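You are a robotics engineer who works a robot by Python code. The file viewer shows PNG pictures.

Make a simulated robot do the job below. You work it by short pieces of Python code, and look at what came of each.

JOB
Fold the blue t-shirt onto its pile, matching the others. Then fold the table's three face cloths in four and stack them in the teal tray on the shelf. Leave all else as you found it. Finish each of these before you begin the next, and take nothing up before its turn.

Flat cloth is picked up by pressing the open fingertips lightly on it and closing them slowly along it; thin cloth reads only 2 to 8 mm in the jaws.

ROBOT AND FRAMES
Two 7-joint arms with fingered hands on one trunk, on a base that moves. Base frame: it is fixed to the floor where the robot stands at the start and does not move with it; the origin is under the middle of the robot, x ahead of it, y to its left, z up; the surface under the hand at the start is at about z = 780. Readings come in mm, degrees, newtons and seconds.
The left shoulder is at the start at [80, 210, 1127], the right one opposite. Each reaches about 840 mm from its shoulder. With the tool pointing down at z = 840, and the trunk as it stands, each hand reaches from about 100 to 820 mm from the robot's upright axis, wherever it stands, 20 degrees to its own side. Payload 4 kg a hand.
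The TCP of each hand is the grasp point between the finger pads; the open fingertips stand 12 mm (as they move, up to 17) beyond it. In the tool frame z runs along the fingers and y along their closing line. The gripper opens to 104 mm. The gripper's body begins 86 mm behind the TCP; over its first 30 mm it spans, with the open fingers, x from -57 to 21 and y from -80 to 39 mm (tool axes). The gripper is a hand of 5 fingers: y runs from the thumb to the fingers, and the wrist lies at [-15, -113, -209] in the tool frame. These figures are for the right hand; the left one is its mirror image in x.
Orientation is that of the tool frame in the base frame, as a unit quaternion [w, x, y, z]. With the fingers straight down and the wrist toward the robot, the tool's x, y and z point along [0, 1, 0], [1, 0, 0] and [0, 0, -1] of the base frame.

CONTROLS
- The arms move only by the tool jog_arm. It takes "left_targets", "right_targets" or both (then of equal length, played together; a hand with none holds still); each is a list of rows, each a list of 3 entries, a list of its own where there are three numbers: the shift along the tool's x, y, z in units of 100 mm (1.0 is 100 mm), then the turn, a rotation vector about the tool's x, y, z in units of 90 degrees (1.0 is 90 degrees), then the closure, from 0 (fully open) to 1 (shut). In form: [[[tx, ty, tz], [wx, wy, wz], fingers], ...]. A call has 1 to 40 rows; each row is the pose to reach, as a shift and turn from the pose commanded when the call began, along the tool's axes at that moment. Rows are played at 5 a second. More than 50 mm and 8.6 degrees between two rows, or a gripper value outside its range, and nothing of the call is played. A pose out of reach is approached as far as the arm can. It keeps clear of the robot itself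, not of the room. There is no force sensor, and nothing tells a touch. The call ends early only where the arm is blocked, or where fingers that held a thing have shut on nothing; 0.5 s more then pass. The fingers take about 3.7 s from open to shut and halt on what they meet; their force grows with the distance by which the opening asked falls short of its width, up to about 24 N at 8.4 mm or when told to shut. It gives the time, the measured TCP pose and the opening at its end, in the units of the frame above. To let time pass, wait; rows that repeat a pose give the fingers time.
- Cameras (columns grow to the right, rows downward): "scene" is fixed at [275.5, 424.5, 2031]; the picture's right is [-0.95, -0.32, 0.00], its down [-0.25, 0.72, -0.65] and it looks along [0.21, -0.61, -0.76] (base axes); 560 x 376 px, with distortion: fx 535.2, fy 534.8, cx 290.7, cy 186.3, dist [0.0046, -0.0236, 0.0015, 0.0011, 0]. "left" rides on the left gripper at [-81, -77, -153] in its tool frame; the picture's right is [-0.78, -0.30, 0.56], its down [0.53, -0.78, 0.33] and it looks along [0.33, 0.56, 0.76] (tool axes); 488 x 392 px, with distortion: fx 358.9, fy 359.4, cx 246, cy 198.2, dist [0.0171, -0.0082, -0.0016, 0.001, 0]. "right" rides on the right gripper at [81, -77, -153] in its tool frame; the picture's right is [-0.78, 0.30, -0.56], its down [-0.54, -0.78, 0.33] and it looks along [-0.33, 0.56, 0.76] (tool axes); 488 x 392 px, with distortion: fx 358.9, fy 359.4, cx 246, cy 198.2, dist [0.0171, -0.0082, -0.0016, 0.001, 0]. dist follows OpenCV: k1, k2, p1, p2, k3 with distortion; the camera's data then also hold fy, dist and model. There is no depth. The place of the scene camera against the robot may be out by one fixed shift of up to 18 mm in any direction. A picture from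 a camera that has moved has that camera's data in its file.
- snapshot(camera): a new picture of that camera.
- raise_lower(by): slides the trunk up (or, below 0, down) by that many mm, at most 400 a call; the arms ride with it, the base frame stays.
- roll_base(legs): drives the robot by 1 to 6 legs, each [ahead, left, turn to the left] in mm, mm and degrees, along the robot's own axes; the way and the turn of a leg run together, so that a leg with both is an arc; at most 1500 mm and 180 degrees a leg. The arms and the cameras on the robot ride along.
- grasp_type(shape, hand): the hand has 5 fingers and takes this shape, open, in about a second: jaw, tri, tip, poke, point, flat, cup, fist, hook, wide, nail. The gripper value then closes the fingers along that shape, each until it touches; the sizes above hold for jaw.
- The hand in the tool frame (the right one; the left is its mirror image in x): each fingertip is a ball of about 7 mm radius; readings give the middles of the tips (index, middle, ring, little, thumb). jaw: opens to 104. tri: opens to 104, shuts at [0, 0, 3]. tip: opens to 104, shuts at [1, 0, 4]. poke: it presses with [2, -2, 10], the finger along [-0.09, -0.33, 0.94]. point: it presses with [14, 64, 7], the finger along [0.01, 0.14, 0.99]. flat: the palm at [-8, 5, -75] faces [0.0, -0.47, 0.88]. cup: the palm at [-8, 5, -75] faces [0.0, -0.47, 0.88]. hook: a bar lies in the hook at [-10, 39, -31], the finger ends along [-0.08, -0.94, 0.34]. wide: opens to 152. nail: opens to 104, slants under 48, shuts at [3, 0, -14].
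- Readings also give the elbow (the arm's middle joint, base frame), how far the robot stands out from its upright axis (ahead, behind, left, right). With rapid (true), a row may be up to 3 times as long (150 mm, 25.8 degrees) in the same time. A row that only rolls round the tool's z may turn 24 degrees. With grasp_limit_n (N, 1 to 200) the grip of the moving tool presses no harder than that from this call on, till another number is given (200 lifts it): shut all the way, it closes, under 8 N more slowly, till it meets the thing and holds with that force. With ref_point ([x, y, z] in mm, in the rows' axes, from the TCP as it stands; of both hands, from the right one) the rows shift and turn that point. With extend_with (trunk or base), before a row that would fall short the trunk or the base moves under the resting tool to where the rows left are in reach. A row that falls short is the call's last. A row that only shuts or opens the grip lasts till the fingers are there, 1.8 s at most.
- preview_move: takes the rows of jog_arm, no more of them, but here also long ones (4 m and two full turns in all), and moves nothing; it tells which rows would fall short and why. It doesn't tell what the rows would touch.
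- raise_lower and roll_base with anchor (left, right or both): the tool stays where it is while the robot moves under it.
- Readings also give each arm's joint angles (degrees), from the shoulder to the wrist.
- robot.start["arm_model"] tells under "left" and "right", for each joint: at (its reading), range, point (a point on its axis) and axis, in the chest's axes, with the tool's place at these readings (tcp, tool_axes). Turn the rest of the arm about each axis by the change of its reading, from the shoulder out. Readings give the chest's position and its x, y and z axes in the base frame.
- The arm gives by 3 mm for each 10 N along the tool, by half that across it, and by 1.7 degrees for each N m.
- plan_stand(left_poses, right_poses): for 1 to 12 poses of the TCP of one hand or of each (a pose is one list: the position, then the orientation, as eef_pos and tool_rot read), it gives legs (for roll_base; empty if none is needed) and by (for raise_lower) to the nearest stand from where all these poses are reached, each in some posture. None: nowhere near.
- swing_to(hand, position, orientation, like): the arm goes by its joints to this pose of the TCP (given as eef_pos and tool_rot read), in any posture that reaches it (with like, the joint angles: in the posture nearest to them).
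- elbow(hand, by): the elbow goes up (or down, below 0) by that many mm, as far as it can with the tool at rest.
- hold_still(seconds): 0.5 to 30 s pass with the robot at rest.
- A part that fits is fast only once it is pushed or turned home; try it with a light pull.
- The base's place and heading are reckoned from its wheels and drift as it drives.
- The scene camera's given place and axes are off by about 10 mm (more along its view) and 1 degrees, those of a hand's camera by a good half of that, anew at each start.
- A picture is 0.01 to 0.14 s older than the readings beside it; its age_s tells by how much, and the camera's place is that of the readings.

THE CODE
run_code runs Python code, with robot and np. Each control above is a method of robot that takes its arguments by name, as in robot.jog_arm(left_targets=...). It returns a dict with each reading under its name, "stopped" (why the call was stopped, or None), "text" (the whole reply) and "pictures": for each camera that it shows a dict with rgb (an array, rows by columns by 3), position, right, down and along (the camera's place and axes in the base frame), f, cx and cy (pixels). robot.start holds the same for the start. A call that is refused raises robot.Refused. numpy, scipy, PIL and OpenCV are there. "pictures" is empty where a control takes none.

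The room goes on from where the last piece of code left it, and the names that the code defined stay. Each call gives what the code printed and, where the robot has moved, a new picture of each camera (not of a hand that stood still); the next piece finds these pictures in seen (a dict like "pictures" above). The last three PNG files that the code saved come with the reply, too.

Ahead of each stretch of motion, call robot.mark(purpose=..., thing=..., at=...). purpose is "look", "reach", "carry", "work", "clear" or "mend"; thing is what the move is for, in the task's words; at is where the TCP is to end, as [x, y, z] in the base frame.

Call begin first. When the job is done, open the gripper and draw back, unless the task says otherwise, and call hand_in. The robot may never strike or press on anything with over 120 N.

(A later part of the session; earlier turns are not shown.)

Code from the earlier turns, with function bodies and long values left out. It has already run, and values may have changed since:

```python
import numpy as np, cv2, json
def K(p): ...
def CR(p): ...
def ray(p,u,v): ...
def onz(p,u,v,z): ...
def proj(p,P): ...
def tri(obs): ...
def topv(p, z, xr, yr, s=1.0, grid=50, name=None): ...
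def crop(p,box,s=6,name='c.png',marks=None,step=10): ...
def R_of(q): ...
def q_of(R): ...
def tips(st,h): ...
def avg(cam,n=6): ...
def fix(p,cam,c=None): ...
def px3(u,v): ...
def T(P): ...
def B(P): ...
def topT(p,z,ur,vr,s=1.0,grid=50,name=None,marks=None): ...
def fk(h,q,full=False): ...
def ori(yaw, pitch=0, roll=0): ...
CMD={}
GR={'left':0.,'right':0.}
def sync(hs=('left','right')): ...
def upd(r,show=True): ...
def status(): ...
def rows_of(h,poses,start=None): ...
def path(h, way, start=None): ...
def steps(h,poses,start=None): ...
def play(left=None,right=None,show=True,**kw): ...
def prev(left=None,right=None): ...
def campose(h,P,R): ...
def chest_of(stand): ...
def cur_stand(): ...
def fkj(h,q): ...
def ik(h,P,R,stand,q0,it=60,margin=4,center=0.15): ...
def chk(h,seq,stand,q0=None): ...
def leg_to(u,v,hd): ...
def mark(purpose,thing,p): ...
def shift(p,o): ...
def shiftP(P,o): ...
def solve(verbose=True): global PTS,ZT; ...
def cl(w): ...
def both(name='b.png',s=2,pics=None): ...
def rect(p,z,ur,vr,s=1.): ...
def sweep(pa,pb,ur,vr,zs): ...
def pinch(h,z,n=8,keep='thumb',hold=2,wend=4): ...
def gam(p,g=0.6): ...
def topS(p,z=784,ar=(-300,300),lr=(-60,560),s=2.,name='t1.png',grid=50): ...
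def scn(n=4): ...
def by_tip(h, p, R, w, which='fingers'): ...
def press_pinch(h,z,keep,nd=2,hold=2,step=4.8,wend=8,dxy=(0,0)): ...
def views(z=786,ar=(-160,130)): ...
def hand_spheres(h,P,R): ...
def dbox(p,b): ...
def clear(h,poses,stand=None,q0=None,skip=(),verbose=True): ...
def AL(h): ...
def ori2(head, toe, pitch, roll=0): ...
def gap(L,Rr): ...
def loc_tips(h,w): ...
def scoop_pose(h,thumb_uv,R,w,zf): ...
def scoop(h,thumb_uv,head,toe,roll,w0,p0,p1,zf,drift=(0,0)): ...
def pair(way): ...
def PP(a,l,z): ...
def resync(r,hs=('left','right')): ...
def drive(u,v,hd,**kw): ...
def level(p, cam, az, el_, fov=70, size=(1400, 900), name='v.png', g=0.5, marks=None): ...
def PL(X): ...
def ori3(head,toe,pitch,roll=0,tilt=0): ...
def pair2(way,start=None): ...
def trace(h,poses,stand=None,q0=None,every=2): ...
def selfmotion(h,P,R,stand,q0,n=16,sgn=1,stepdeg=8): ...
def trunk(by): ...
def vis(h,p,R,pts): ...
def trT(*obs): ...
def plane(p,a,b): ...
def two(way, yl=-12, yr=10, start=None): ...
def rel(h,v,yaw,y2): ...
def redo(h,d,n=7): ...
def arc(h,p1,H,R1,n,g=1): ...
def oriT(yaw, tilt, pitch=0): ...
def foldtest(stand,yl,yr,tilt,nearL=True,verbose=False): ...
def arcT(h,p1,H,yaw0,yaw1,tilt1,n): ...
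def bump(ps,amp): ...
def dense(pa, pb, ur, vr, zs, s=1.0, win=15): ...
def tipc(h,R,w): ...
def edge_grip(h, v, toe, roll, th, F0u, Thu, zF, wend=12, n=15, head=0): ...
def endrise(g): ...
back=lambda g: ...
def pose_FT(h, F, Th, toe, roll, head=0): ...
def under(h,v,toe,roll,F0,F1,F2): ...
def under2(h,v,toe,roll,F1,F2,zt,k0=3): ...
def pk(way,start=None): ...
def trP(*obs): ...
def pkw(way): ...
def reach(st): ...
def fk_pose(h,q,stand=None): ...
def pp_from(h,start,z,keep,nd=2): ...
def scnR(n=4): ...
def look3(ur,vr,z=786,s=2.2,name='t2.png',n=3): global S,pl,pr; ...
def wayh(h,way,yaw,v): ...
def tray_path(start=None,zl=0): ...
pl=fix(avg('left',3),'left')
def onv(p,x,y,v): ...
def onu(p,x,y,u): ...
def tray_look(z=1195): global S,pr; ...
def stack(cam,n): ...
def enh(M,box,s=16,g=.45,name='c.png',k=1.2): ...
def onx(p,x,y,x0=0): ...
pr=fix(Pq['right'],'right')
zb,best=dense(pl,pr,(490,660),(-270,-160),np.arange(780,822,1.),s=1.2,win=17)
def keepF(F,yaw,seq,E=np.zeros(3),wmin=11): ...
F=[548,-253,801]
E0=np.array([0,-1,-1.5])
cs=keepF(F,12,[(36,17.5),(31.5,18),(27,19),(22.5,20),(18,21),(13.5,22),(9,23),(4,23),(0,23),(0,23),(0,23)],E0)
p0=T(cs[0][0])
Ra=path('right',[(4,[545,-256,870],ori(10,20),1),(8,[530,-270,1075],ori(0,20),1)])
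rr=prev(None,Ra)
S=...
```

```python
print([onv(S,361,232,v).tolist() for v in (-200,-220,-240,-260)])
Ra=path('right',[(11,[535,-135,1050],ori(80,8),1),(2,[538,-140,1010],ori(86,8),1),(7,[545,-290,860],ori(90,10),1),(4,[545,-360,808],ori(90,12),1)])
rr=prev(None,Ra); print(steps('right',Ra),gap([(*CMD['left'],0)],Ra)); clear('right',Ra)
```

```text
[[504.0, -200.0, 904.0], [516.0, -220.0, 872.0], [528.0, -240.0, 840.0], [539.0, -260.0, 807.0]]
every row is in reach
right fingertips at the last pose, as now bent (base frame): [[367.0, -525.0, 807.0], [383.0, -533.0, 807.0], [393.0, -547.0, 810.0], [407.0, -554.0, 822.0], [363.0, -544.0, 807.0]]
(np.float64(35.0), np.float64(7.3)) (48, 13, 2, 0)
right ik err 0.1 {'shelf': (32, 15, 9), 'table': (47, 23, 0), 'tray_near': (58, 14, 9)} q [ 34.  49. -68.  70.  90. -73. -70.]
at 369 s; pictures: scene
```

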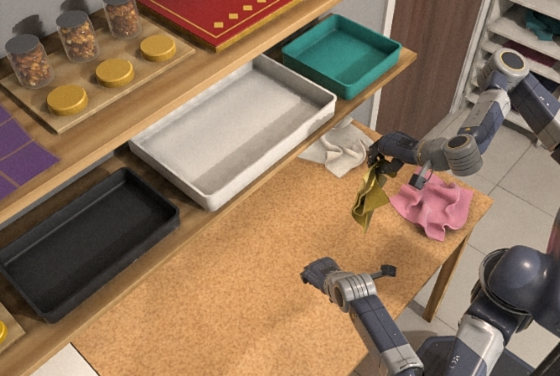

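```python
Ra=path('right',[(11,[535,-118,1035],ori(84,8),1),(3,[538,-175,1000],ori(88,8),1),(6,[545,-290,880],ori(90,10),1),(4,[545,-355,810],ori(90,12),1)])
rr=prev(None,Ra); print(steps('right',Ra),gap([(*CMD['left'],0)],Ra)); clear('right',Ra)
if 'every row' in rr['text']:
    play(None,Ra); look3((420,700),(-420,-20),z=788)
```

```text
every row is in reach
right fingertips at the last pose, as now bent (base frame): [[368.0, -520.0, 809.0], [385.0, -528.0, 809.0], [395.0, -542.0, 812.0], [409.0, -550.0, 824.0], [365.0, -539.0, 809.0]]
(np.float64(31.2), np.float64(7.7)) (51, 11, 4, 0)
right ik err 0.1 {'shelf': (29, 16, 9), 'table': (49, 23, 0), 'tray_near': (55, 15, 9)} q [ 34.  49. -69.  71.  90. -72. -70.]
t 374.4 stopped None base [  49. -307.] -0.4 chest z 1163.0
  left [469.2 -18.2 903.6] err [-0.8  1.8 -1.4] 0.7 w 42.3 tip z [894.8 894.3 898.8 910.5 891.5] elbow [ 107.  201. 1172.]
  right [ 545.  -354.   810.7] err [-0.   1.   0.7] 0.5 w 3.1 tip z [801.3 801.4 804.5 816.5 801. ] elbow [ 313. -686.  998.]
at 374 s; pictures: scene, right, t2.png, b.png
```

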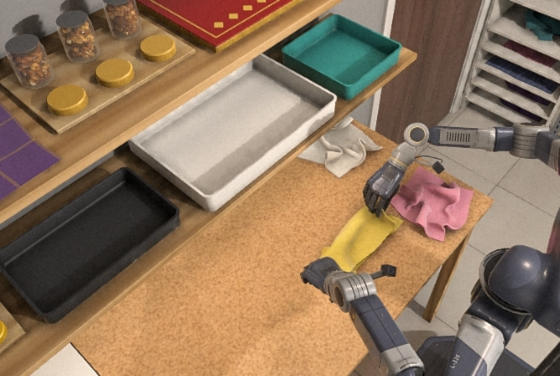

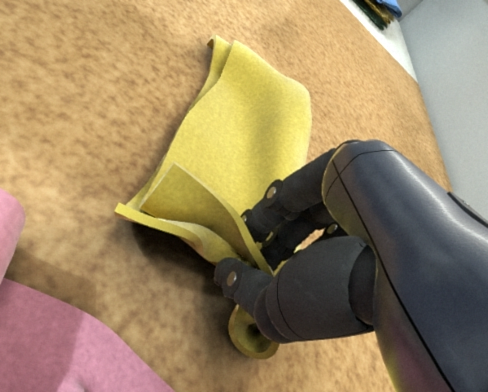

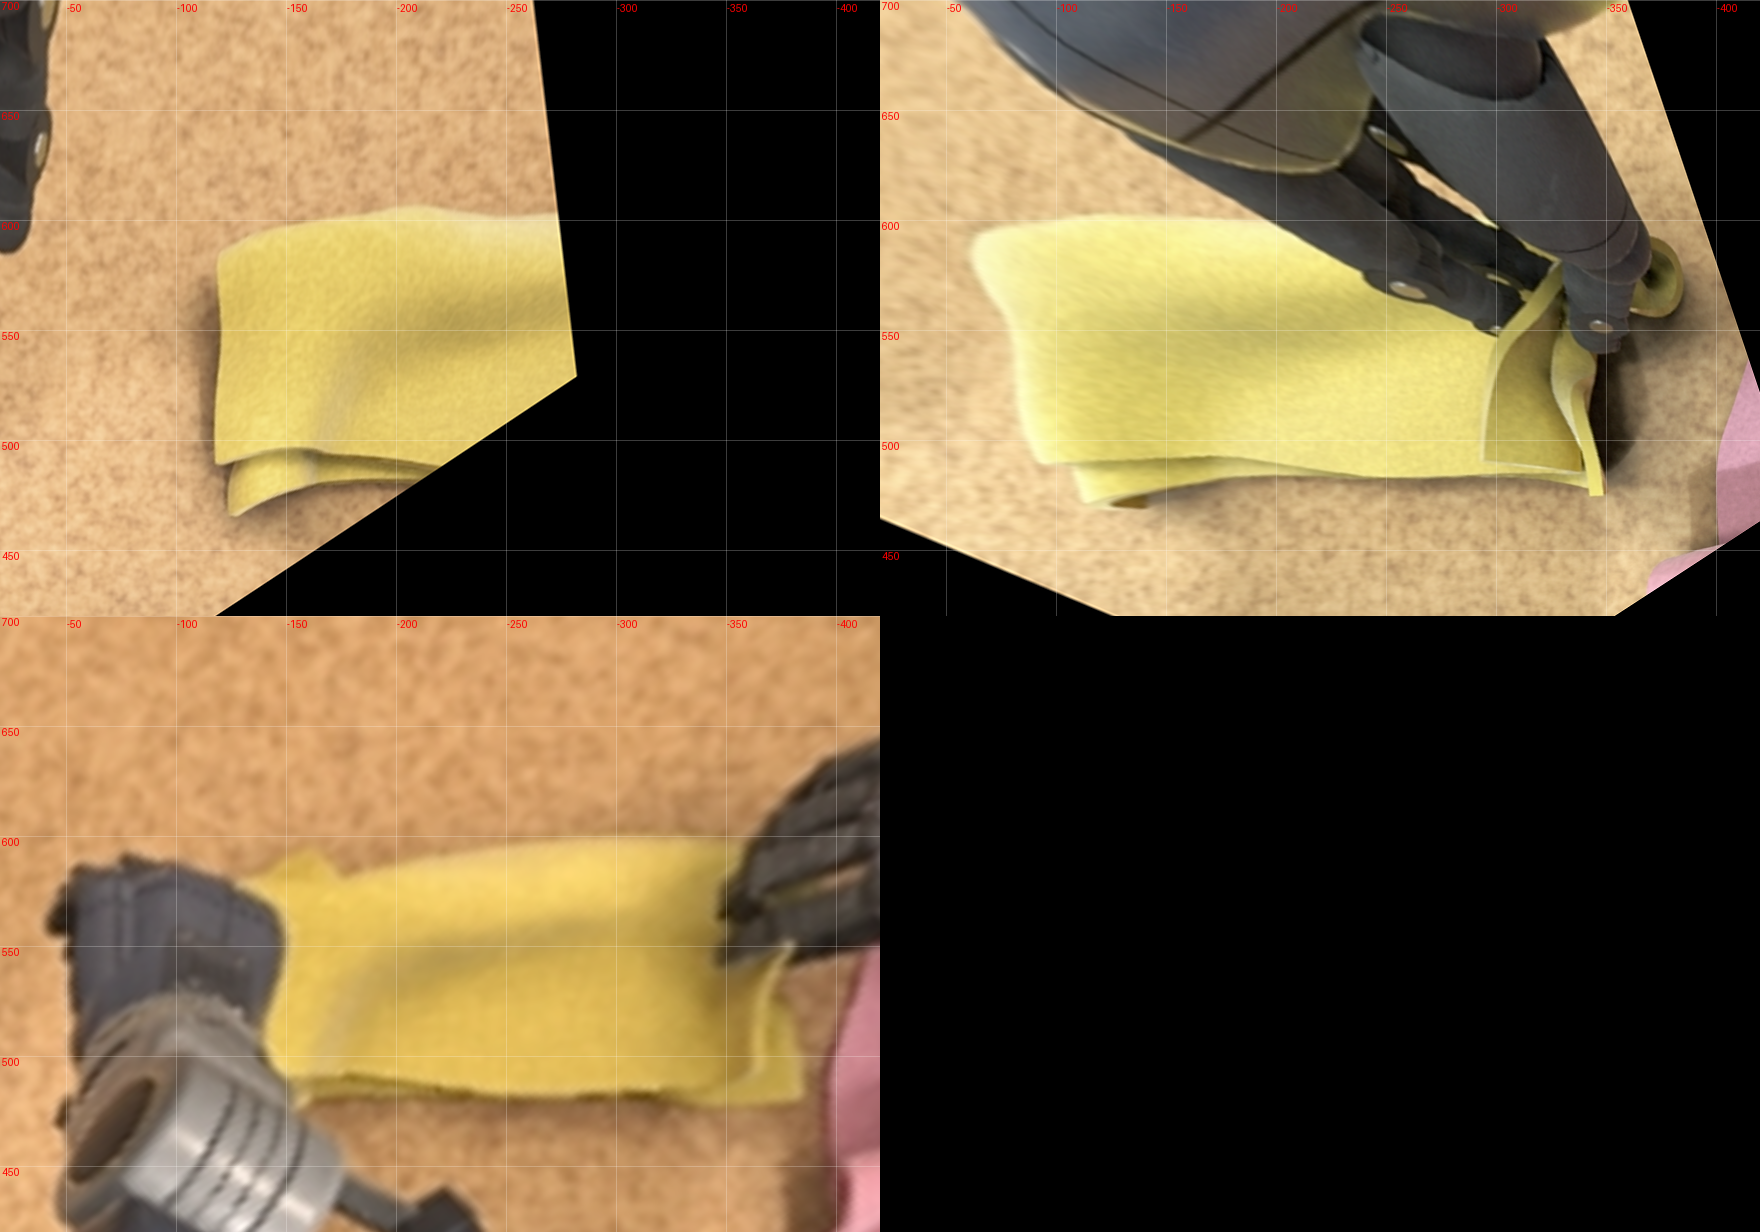

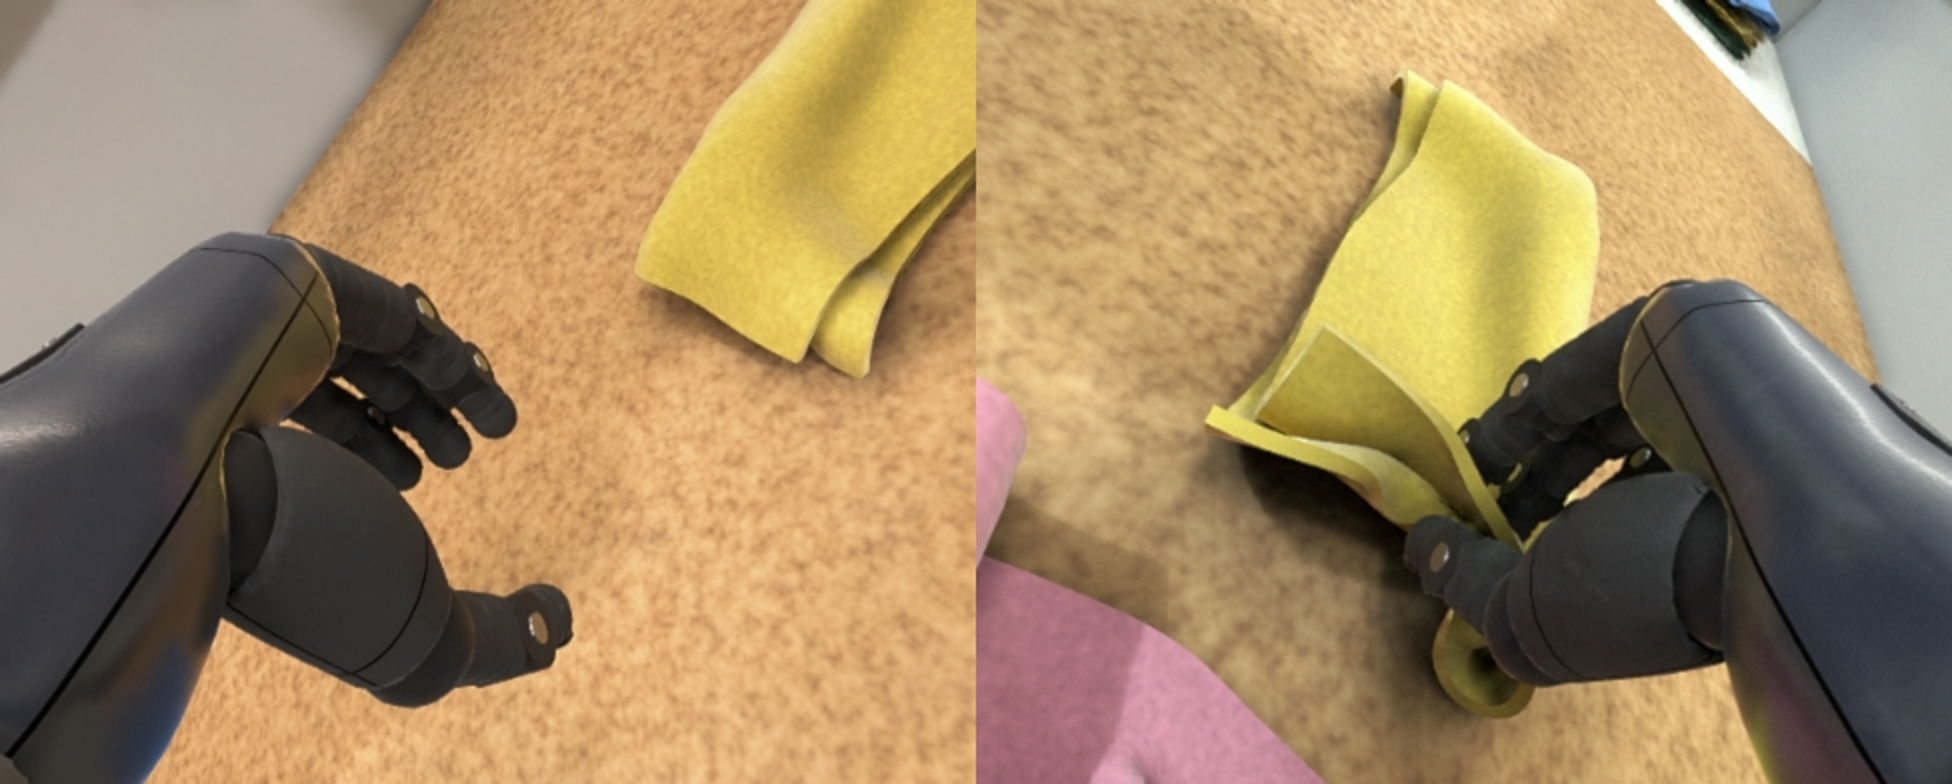

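```python
Ra=path('right',[(6,[545,-366,811],ori(90,8),cl(30)),(3,[540,-375,855],ori(80,6),cl(34)),(9,[485,-350,875],ori(8,2),cl(36))])
La=path('left',[(8,T(CMD['left'][0]),CMD['left'][1],GR['left']),(10,[485,-128,875],ori(-8,2),cl(36))])
rr=prev(La,Ra); print(steps('right',Ra),gap(La,Ra)); clear('right',Ra); clear('left',La)
if 'every row' in rr['text']:
    mark('mend','yellow face cloth',[505,-350,800])
    play(La,Ra); look3((420,700),(-420,-20),z=792)
```

```text
every row is in reach
left fingertips at the last pose, as now bent (base frame): [[422.0, -322.0, 871.0], [431.0, -307.0, 871.0], [439.0, -292.0, 875.0], [448.0, -280.0, 887.0], [375.0, -288.0, 870.0]]
right fingertips at the last pose, as now bent (base frame): [[329.0, -504.0, 871.0], [319.0, -522.0, 872.0], [311.0, -535.0, 876.0], [308.0, -551.0, 888.0], [312.0, -499.0, 875.0]]
(np.float64(20.6), np.float64(8.0)) (19, 17, 10, 10)
right ik err 0.1 {'table': (47, 5, 0)} q [ 32.  51. -86. 115.  20. -91.  61.]
left ik err 0.1 {} q [  67.   66. -100.  123.   34.  -70.   53.]
t 379.0 stopped None base [  49. -307.] -0.4 chest z 1163.4
  left [ 485.2 -126.2  874.7] err [ 0.2  1.8 -0.3] 0.5 w 35.7 tip z [864.5 864.4 869.4 880.7 863.7] elbow [ 229.  173. 1082.]
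  right [ 485.3 -348.7  875.7] err [0.3 1.3 0.7] 0.4 w 33.8 tip z [865.8 865.9 869.8 881.  864.8] elbow [ 323. -666.  991.]
at 379 s; pictures: scene, right, left, t2.png, b.png
```

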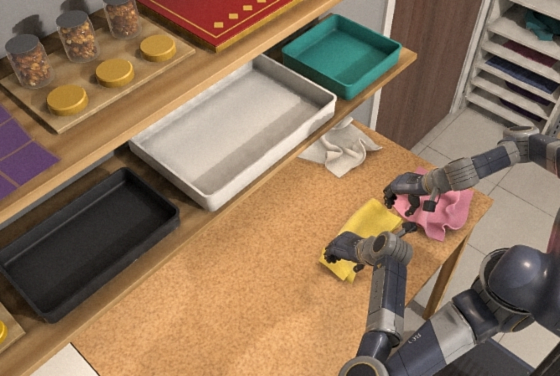

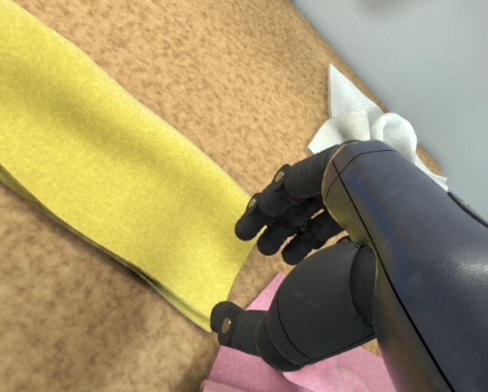

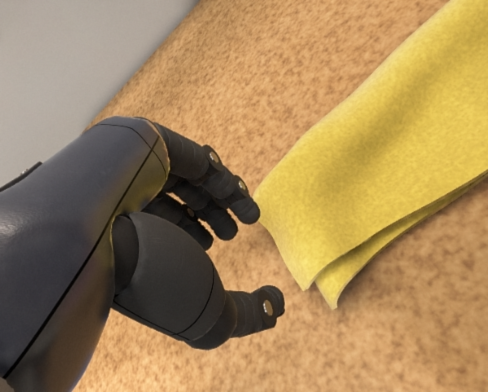

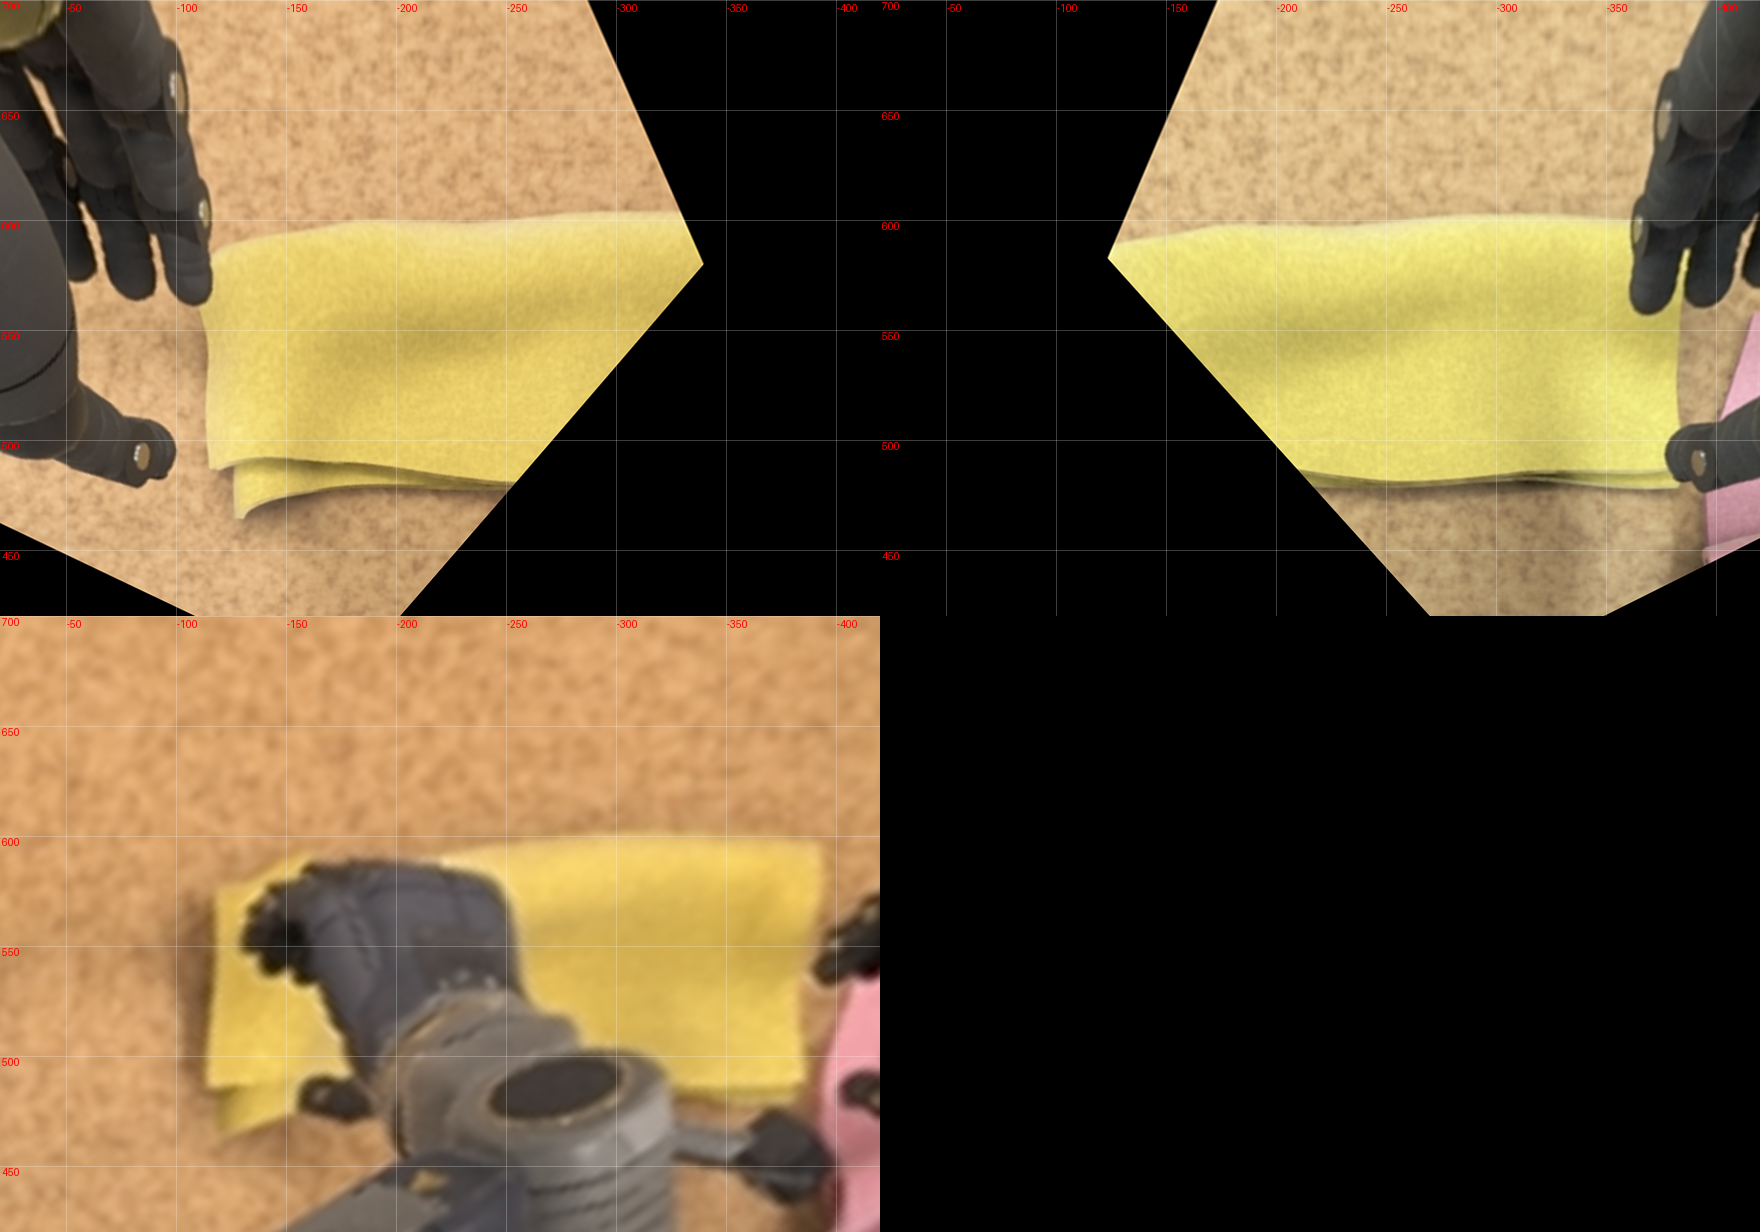

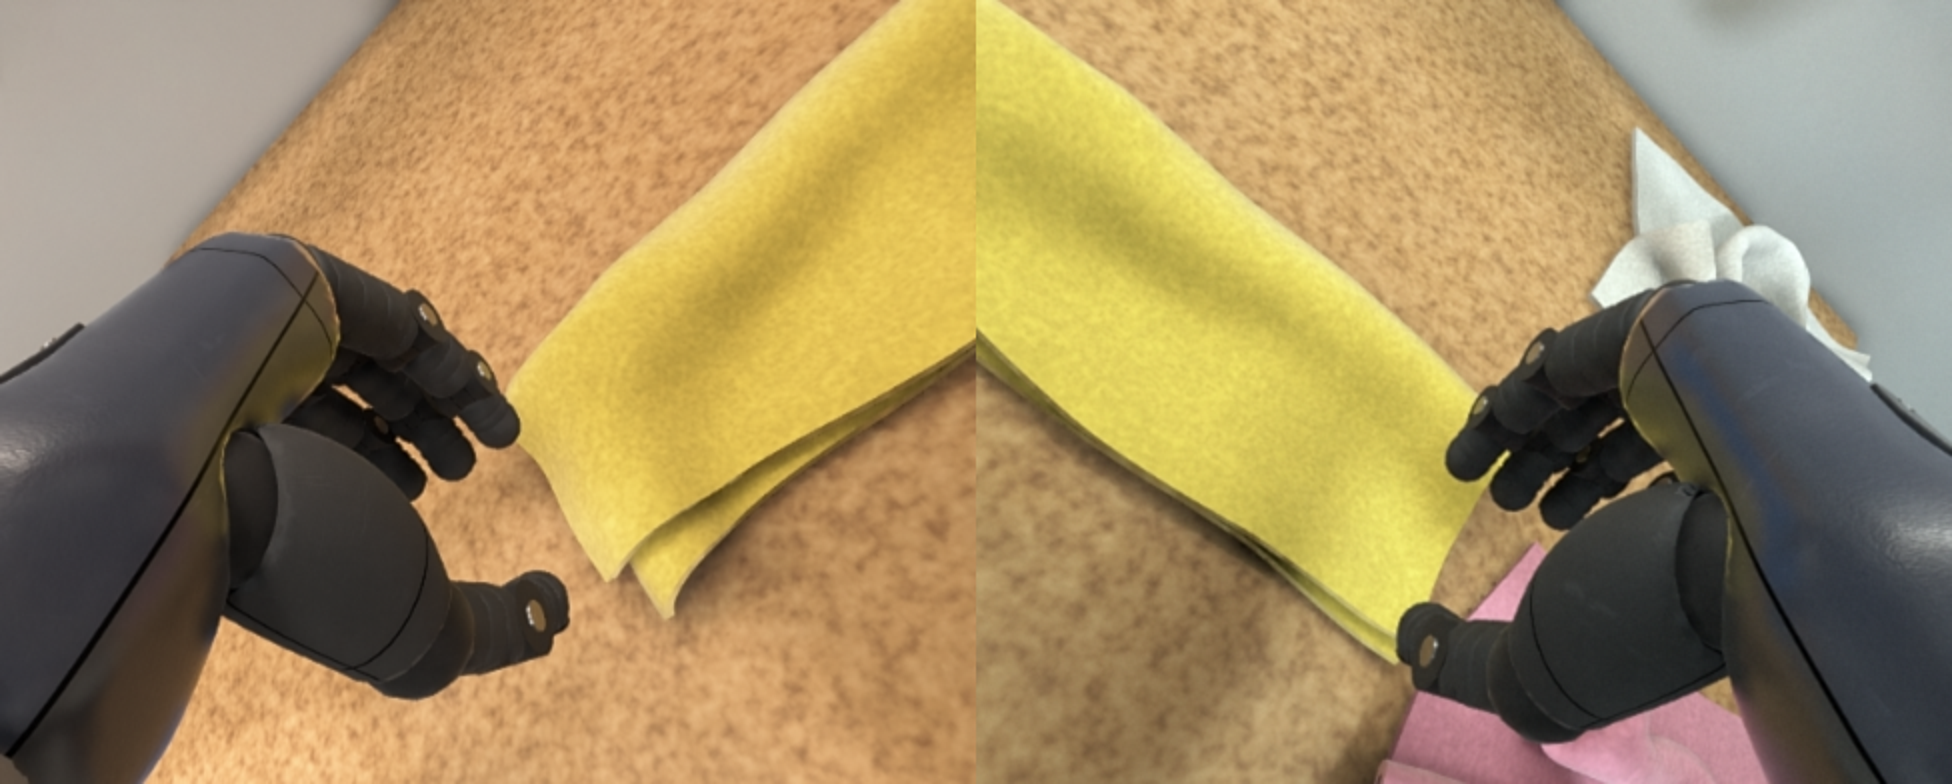

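```python
crop(gam(pl,.8),(280,200,440,320),7,'c.png',step=10); crop(gam(pr,.8),(100,240,240,350),8,'d.png',step=10)
S=scnR(12); crop(gam(S,.8),(325,205,415,285),11,'e.png',step=5)
zb,best=dense(pl,pr,(470,610),(-330,-130),np.arange(780,830,1.),s=1.5,win=17)
for u in (590,570,550,530,510,495,486):
    print(u,[ (int(zb[int((610-u)*1.5),int((-130-v)*1.5)]),round(float(best[int((610-u)*1.5),int((-130-v)*1.5)]),1)) for v in range(-160,-320,-25)])
```

```text
590 [(795, 0.7), (795, 0.7), (794, 0.7), (794, 0.7), (797, 0.7), (807, 0.7), (804, 0.8)]
570 [(812, 0.5), (817, 0.7), (817, 0.8), (817, 0.8), (819, 0.8), (825, 0.8), (804, 0.6)]
550 [(799, 0.1), (815, 0.6), (807, 0.7), (803, 0.7), (795, 0.6), (792, 0.8), (797, 0.3)]
530 [(780, -1.0), (798, 0.6), (790, 0.8), (788, 0.9), (789, 0.9), (789, 0.4), (780, -1.0)]
510 [(780, -1.0), (780, -1.0), (787, 0.9), (788, 0.9), (789, 0.9), (780, -1.0), (780, -1.0)]
495 [(780, -1.0), (780, -1.0), (782, 0.7), (789, 1.0), (823, 0.2), (780, -1.0), (780, -1.0)]
486 [(780, -1.0), (780, -1.0), (792, 0.3), (787, 1.0), (828, 0.2), (780, -1.0), (780, -1.0)]
at 379 s; pictures: c.png, d.png, e.png
```

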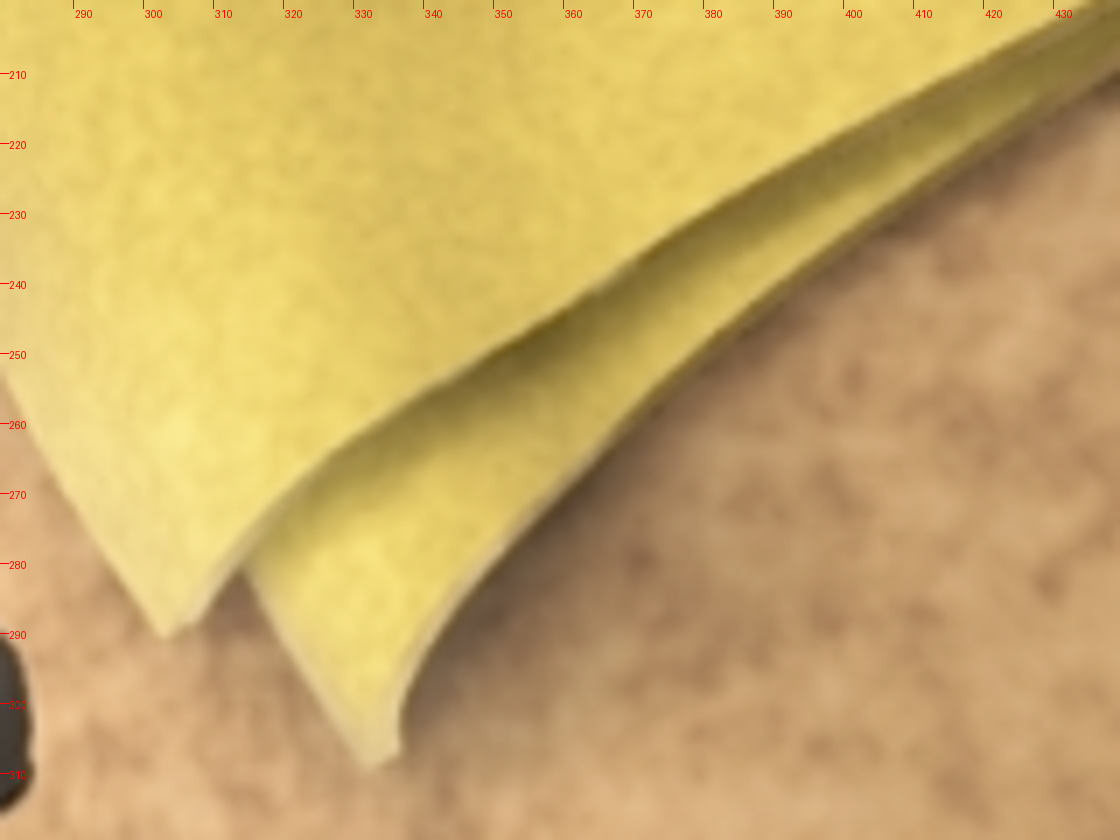

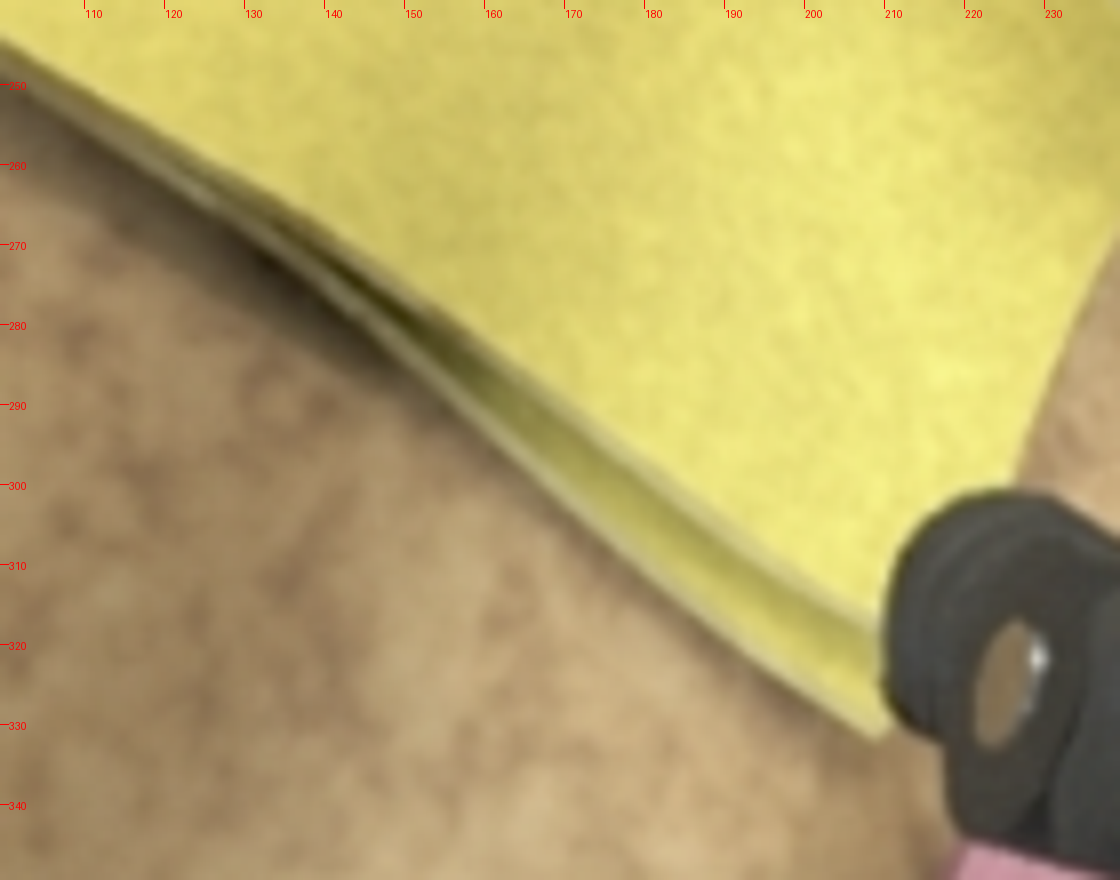

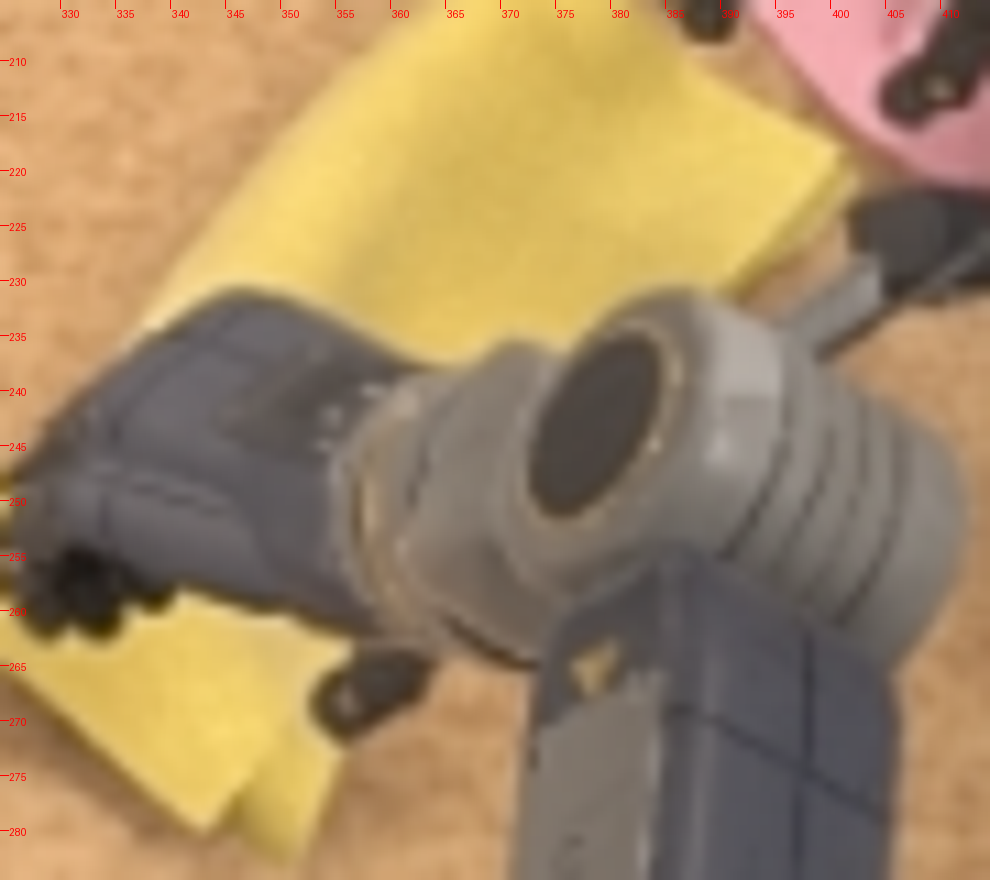

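```python
RL=ori(-9,2); RR=ori(9,2)
La=path('left',[(3,[503,-145,828],RL,cl(36)),(3,[503,-145,808],RL,cl(36))])
Ra=path('right',[(3,[505,-356,820],RR,cl(36)),(3,[505,-356,796.5],RR,cl(36))])
print(gap(La,Ra)); play(La,Ra); Pq=both('b.png',2)
```

```text
(12, 2, 10, 10)
t 380.6 stopped None base [  49. -307.] -0.4 chest z 1163.3
  left [ 503.  -143.1  807.4] err [ 0.   1.9 -0.6] 0.8 w 35.7 tip z [797.2 797.1 802.1 813.4 796.4] elbow [ 242.  153. 1044.]
  right [ 505.9 -354.   797.8] err [0.9 2.  1.3] 0.7 w 34.0 tip z [788.  788.  791.9 803.1 786.7] elbow [ 295. -675.  969.]
at 381 s; pictures: scene, right, left, b.png
```

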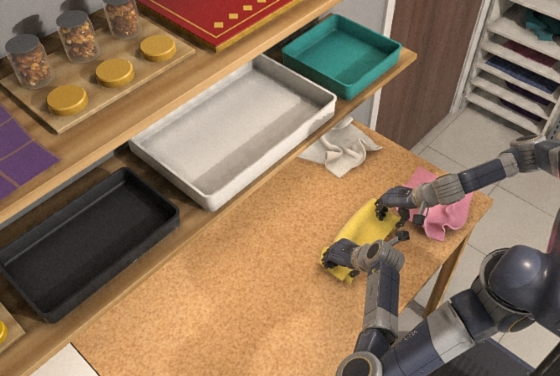

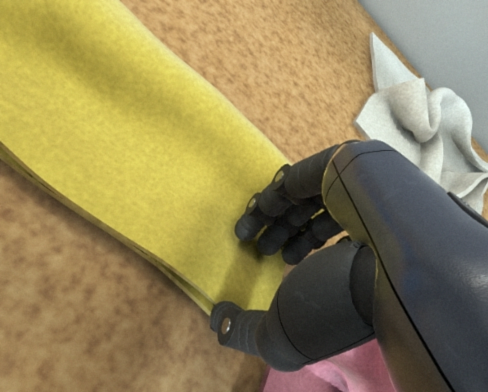

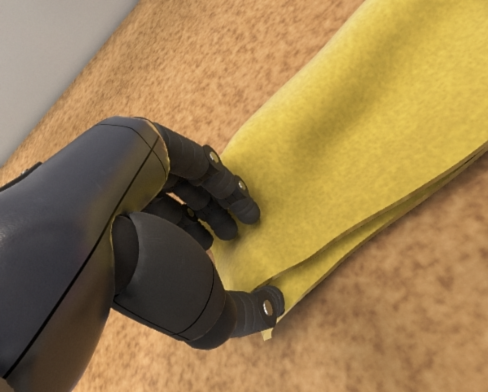

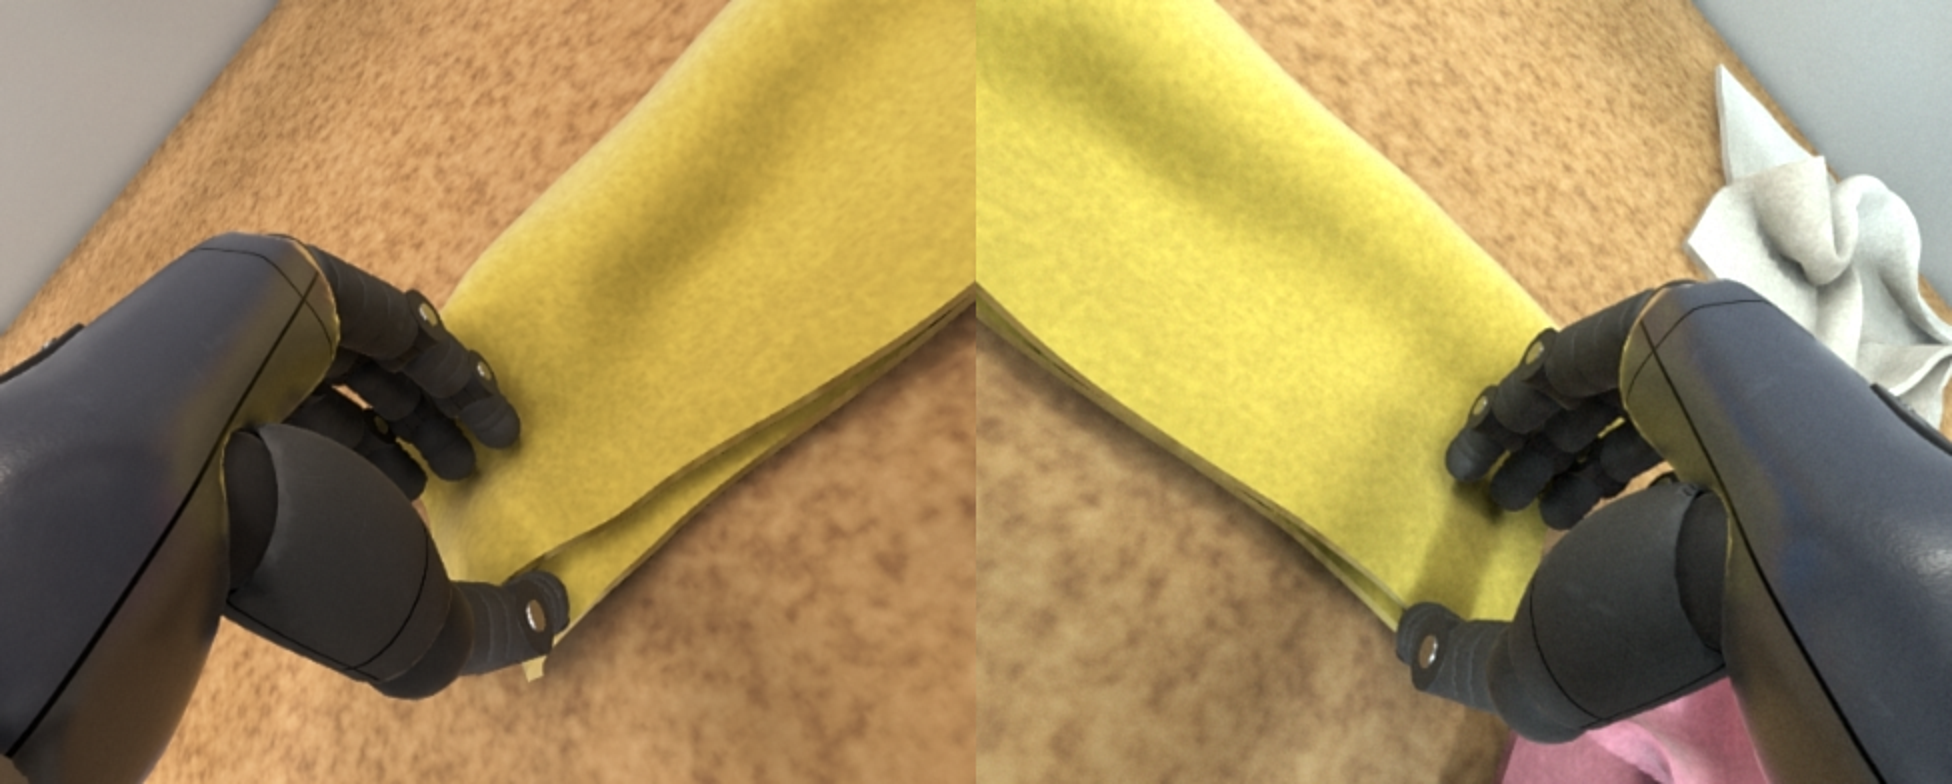

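```python
def closeF(h,yaw,p0,p1,dzF,w0,n=8,wmin=8,drag=0):
    P,R=CMD[h]; F=T(P+R@np.array([0,w0/2+7,4.3])); out=[]; d=np.array([np.cos(np.radians(yaw)),np.sin(np.radians(yaw)),0])
    for i in range(1,n+1):
        k=min(1,i/2); w=w0*(1-i/n)
        out+=keepF(F+[0,0,dzF*k]-d*drag*i/n,yaw,[(w,p0+(p1-p0)*k)],wmin=wmin)
    return out+[out[-1]]*2
Lp=closeF('left',-9,2,1,-1.5,36,drag=4); Rp=closeF('right',9,2,-0.5,-2.2,36,drag=4)
play(Lp,Rp); Pq=both('b.png',2)
```

```text
t 383.5 stopped None base [  49. -307.] -0.4 chest z 1163.3
  left [ 513.7 -145.2  806.3] err [ 0.7  1.4 -0.9] 0.9 w 5.5 tip z [794.7 797.  798.9 811.3 799. ] elbow [ 251.  148. 1045.]
  right [ 516.4 -353.4  798. ] err [1.4 1.  2.7] 0.7 w 7.6 tip z [787.  788.5 790.4 802.9 791. ] elbow [ 304. -669.  973.]
at 383 s; pictures: scene, right, left, b.png
```

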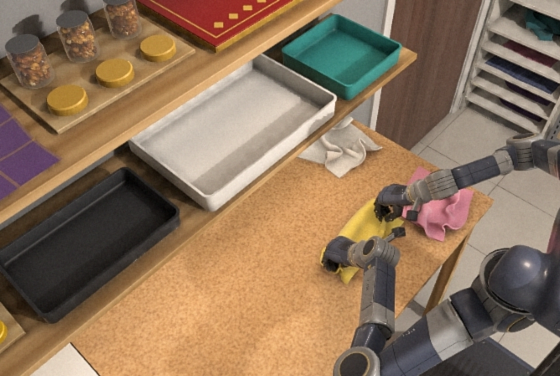

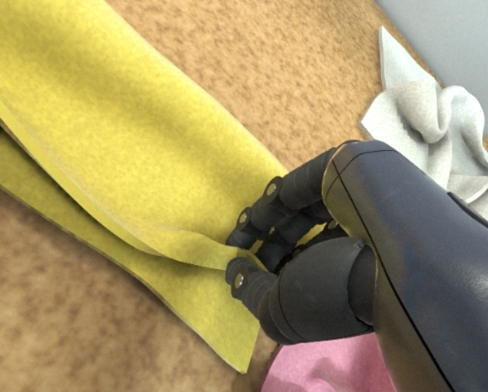

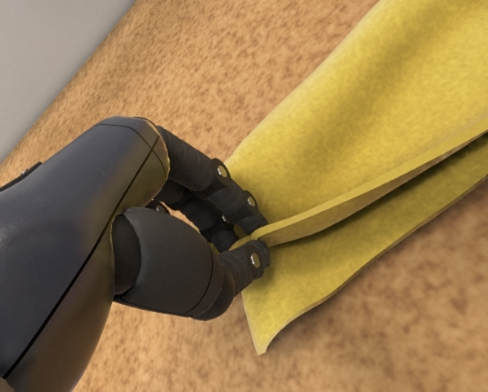

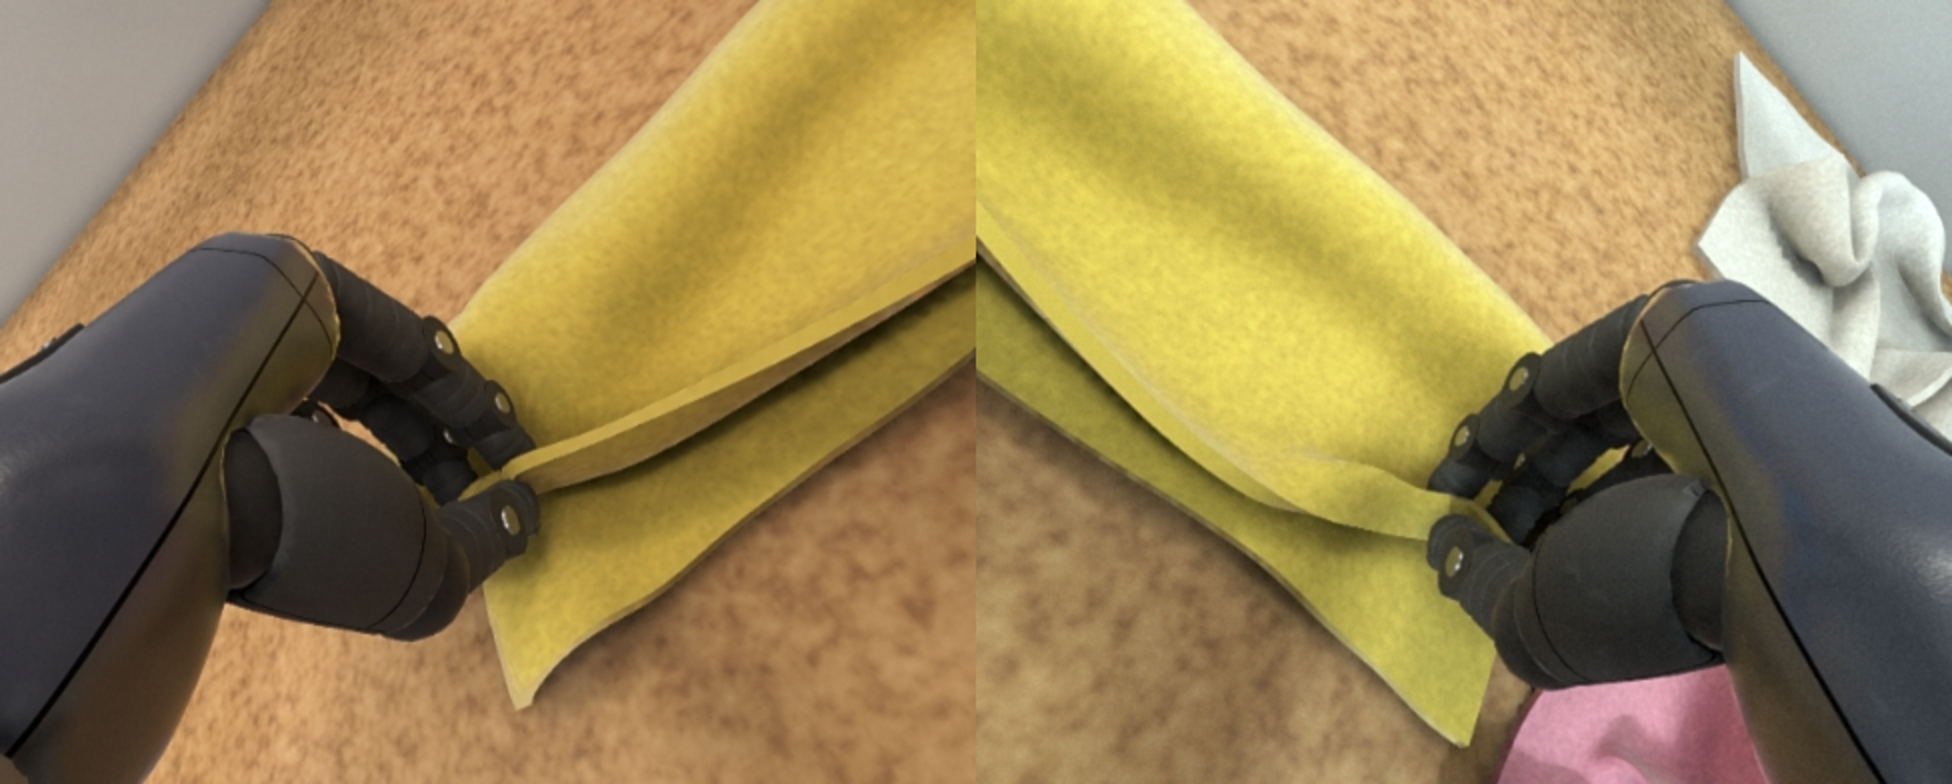

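```python
mark('mend','yellow face cloth',[490,-312,1075])
L=path('left',[(4,[512,-135,865],ori(-9,2),1),(9,[490,-99,1078],ori(-9,3),1)])
Rr=path('right',[(4,[514,-346,860],ori(9,1),1),(9,[490,-313,1075],ori(9,3),1)])
rr=prev(L,Rr); print(gap(L,Rr))
if 'every row' in rr['text']:
    play(L,Rr); Pq=both('b.png',2); S=scnR(3); crop(S,(270,140,450,300),5,'c.png')
```

```text
every row is in reach
left fingertips at the last pose, as now bent (base frame): [[423.0, -290.0, 1073.0], [429.0, -272.0, 1074.0], [434.0, -256.0, 1076.0], [444.0, -243.0, 1089.0], [412.0, -278.0, 1077.0]]
right fingertips at the last pose, as now bent (base frame): [[346.0, -471.0, 1073.0], [340.0, -489.0, 1074.0], [331.0, -504.0, 1076.0], [328.0, -520.0, 1088.0], [330.0, -473.0, 1076.0]]
(8, 0, 10, 10)
t 386.5 stopped None base [  49. -307.] -0.4 chest z 1164.6
  left [ 489.   -97.1 1077.1] err [-1.   1.9 -0.9] 0.5 w 4.3 tip z [1065.5 1067.5 1068.8 1082.6 1069.7] elbow [ 219.  186. 1200.]
  right [ 488.1 -312.1 1076.2] err [-1.9  0.9  1.2] 0.7 w 6.1 tip z [1066.4 1066.5 1069.6 1080.9 1069.1] elbow [ 407. -626. 1174.]
at 387 s; pictures: scene, right, left, b.png, c.png
```

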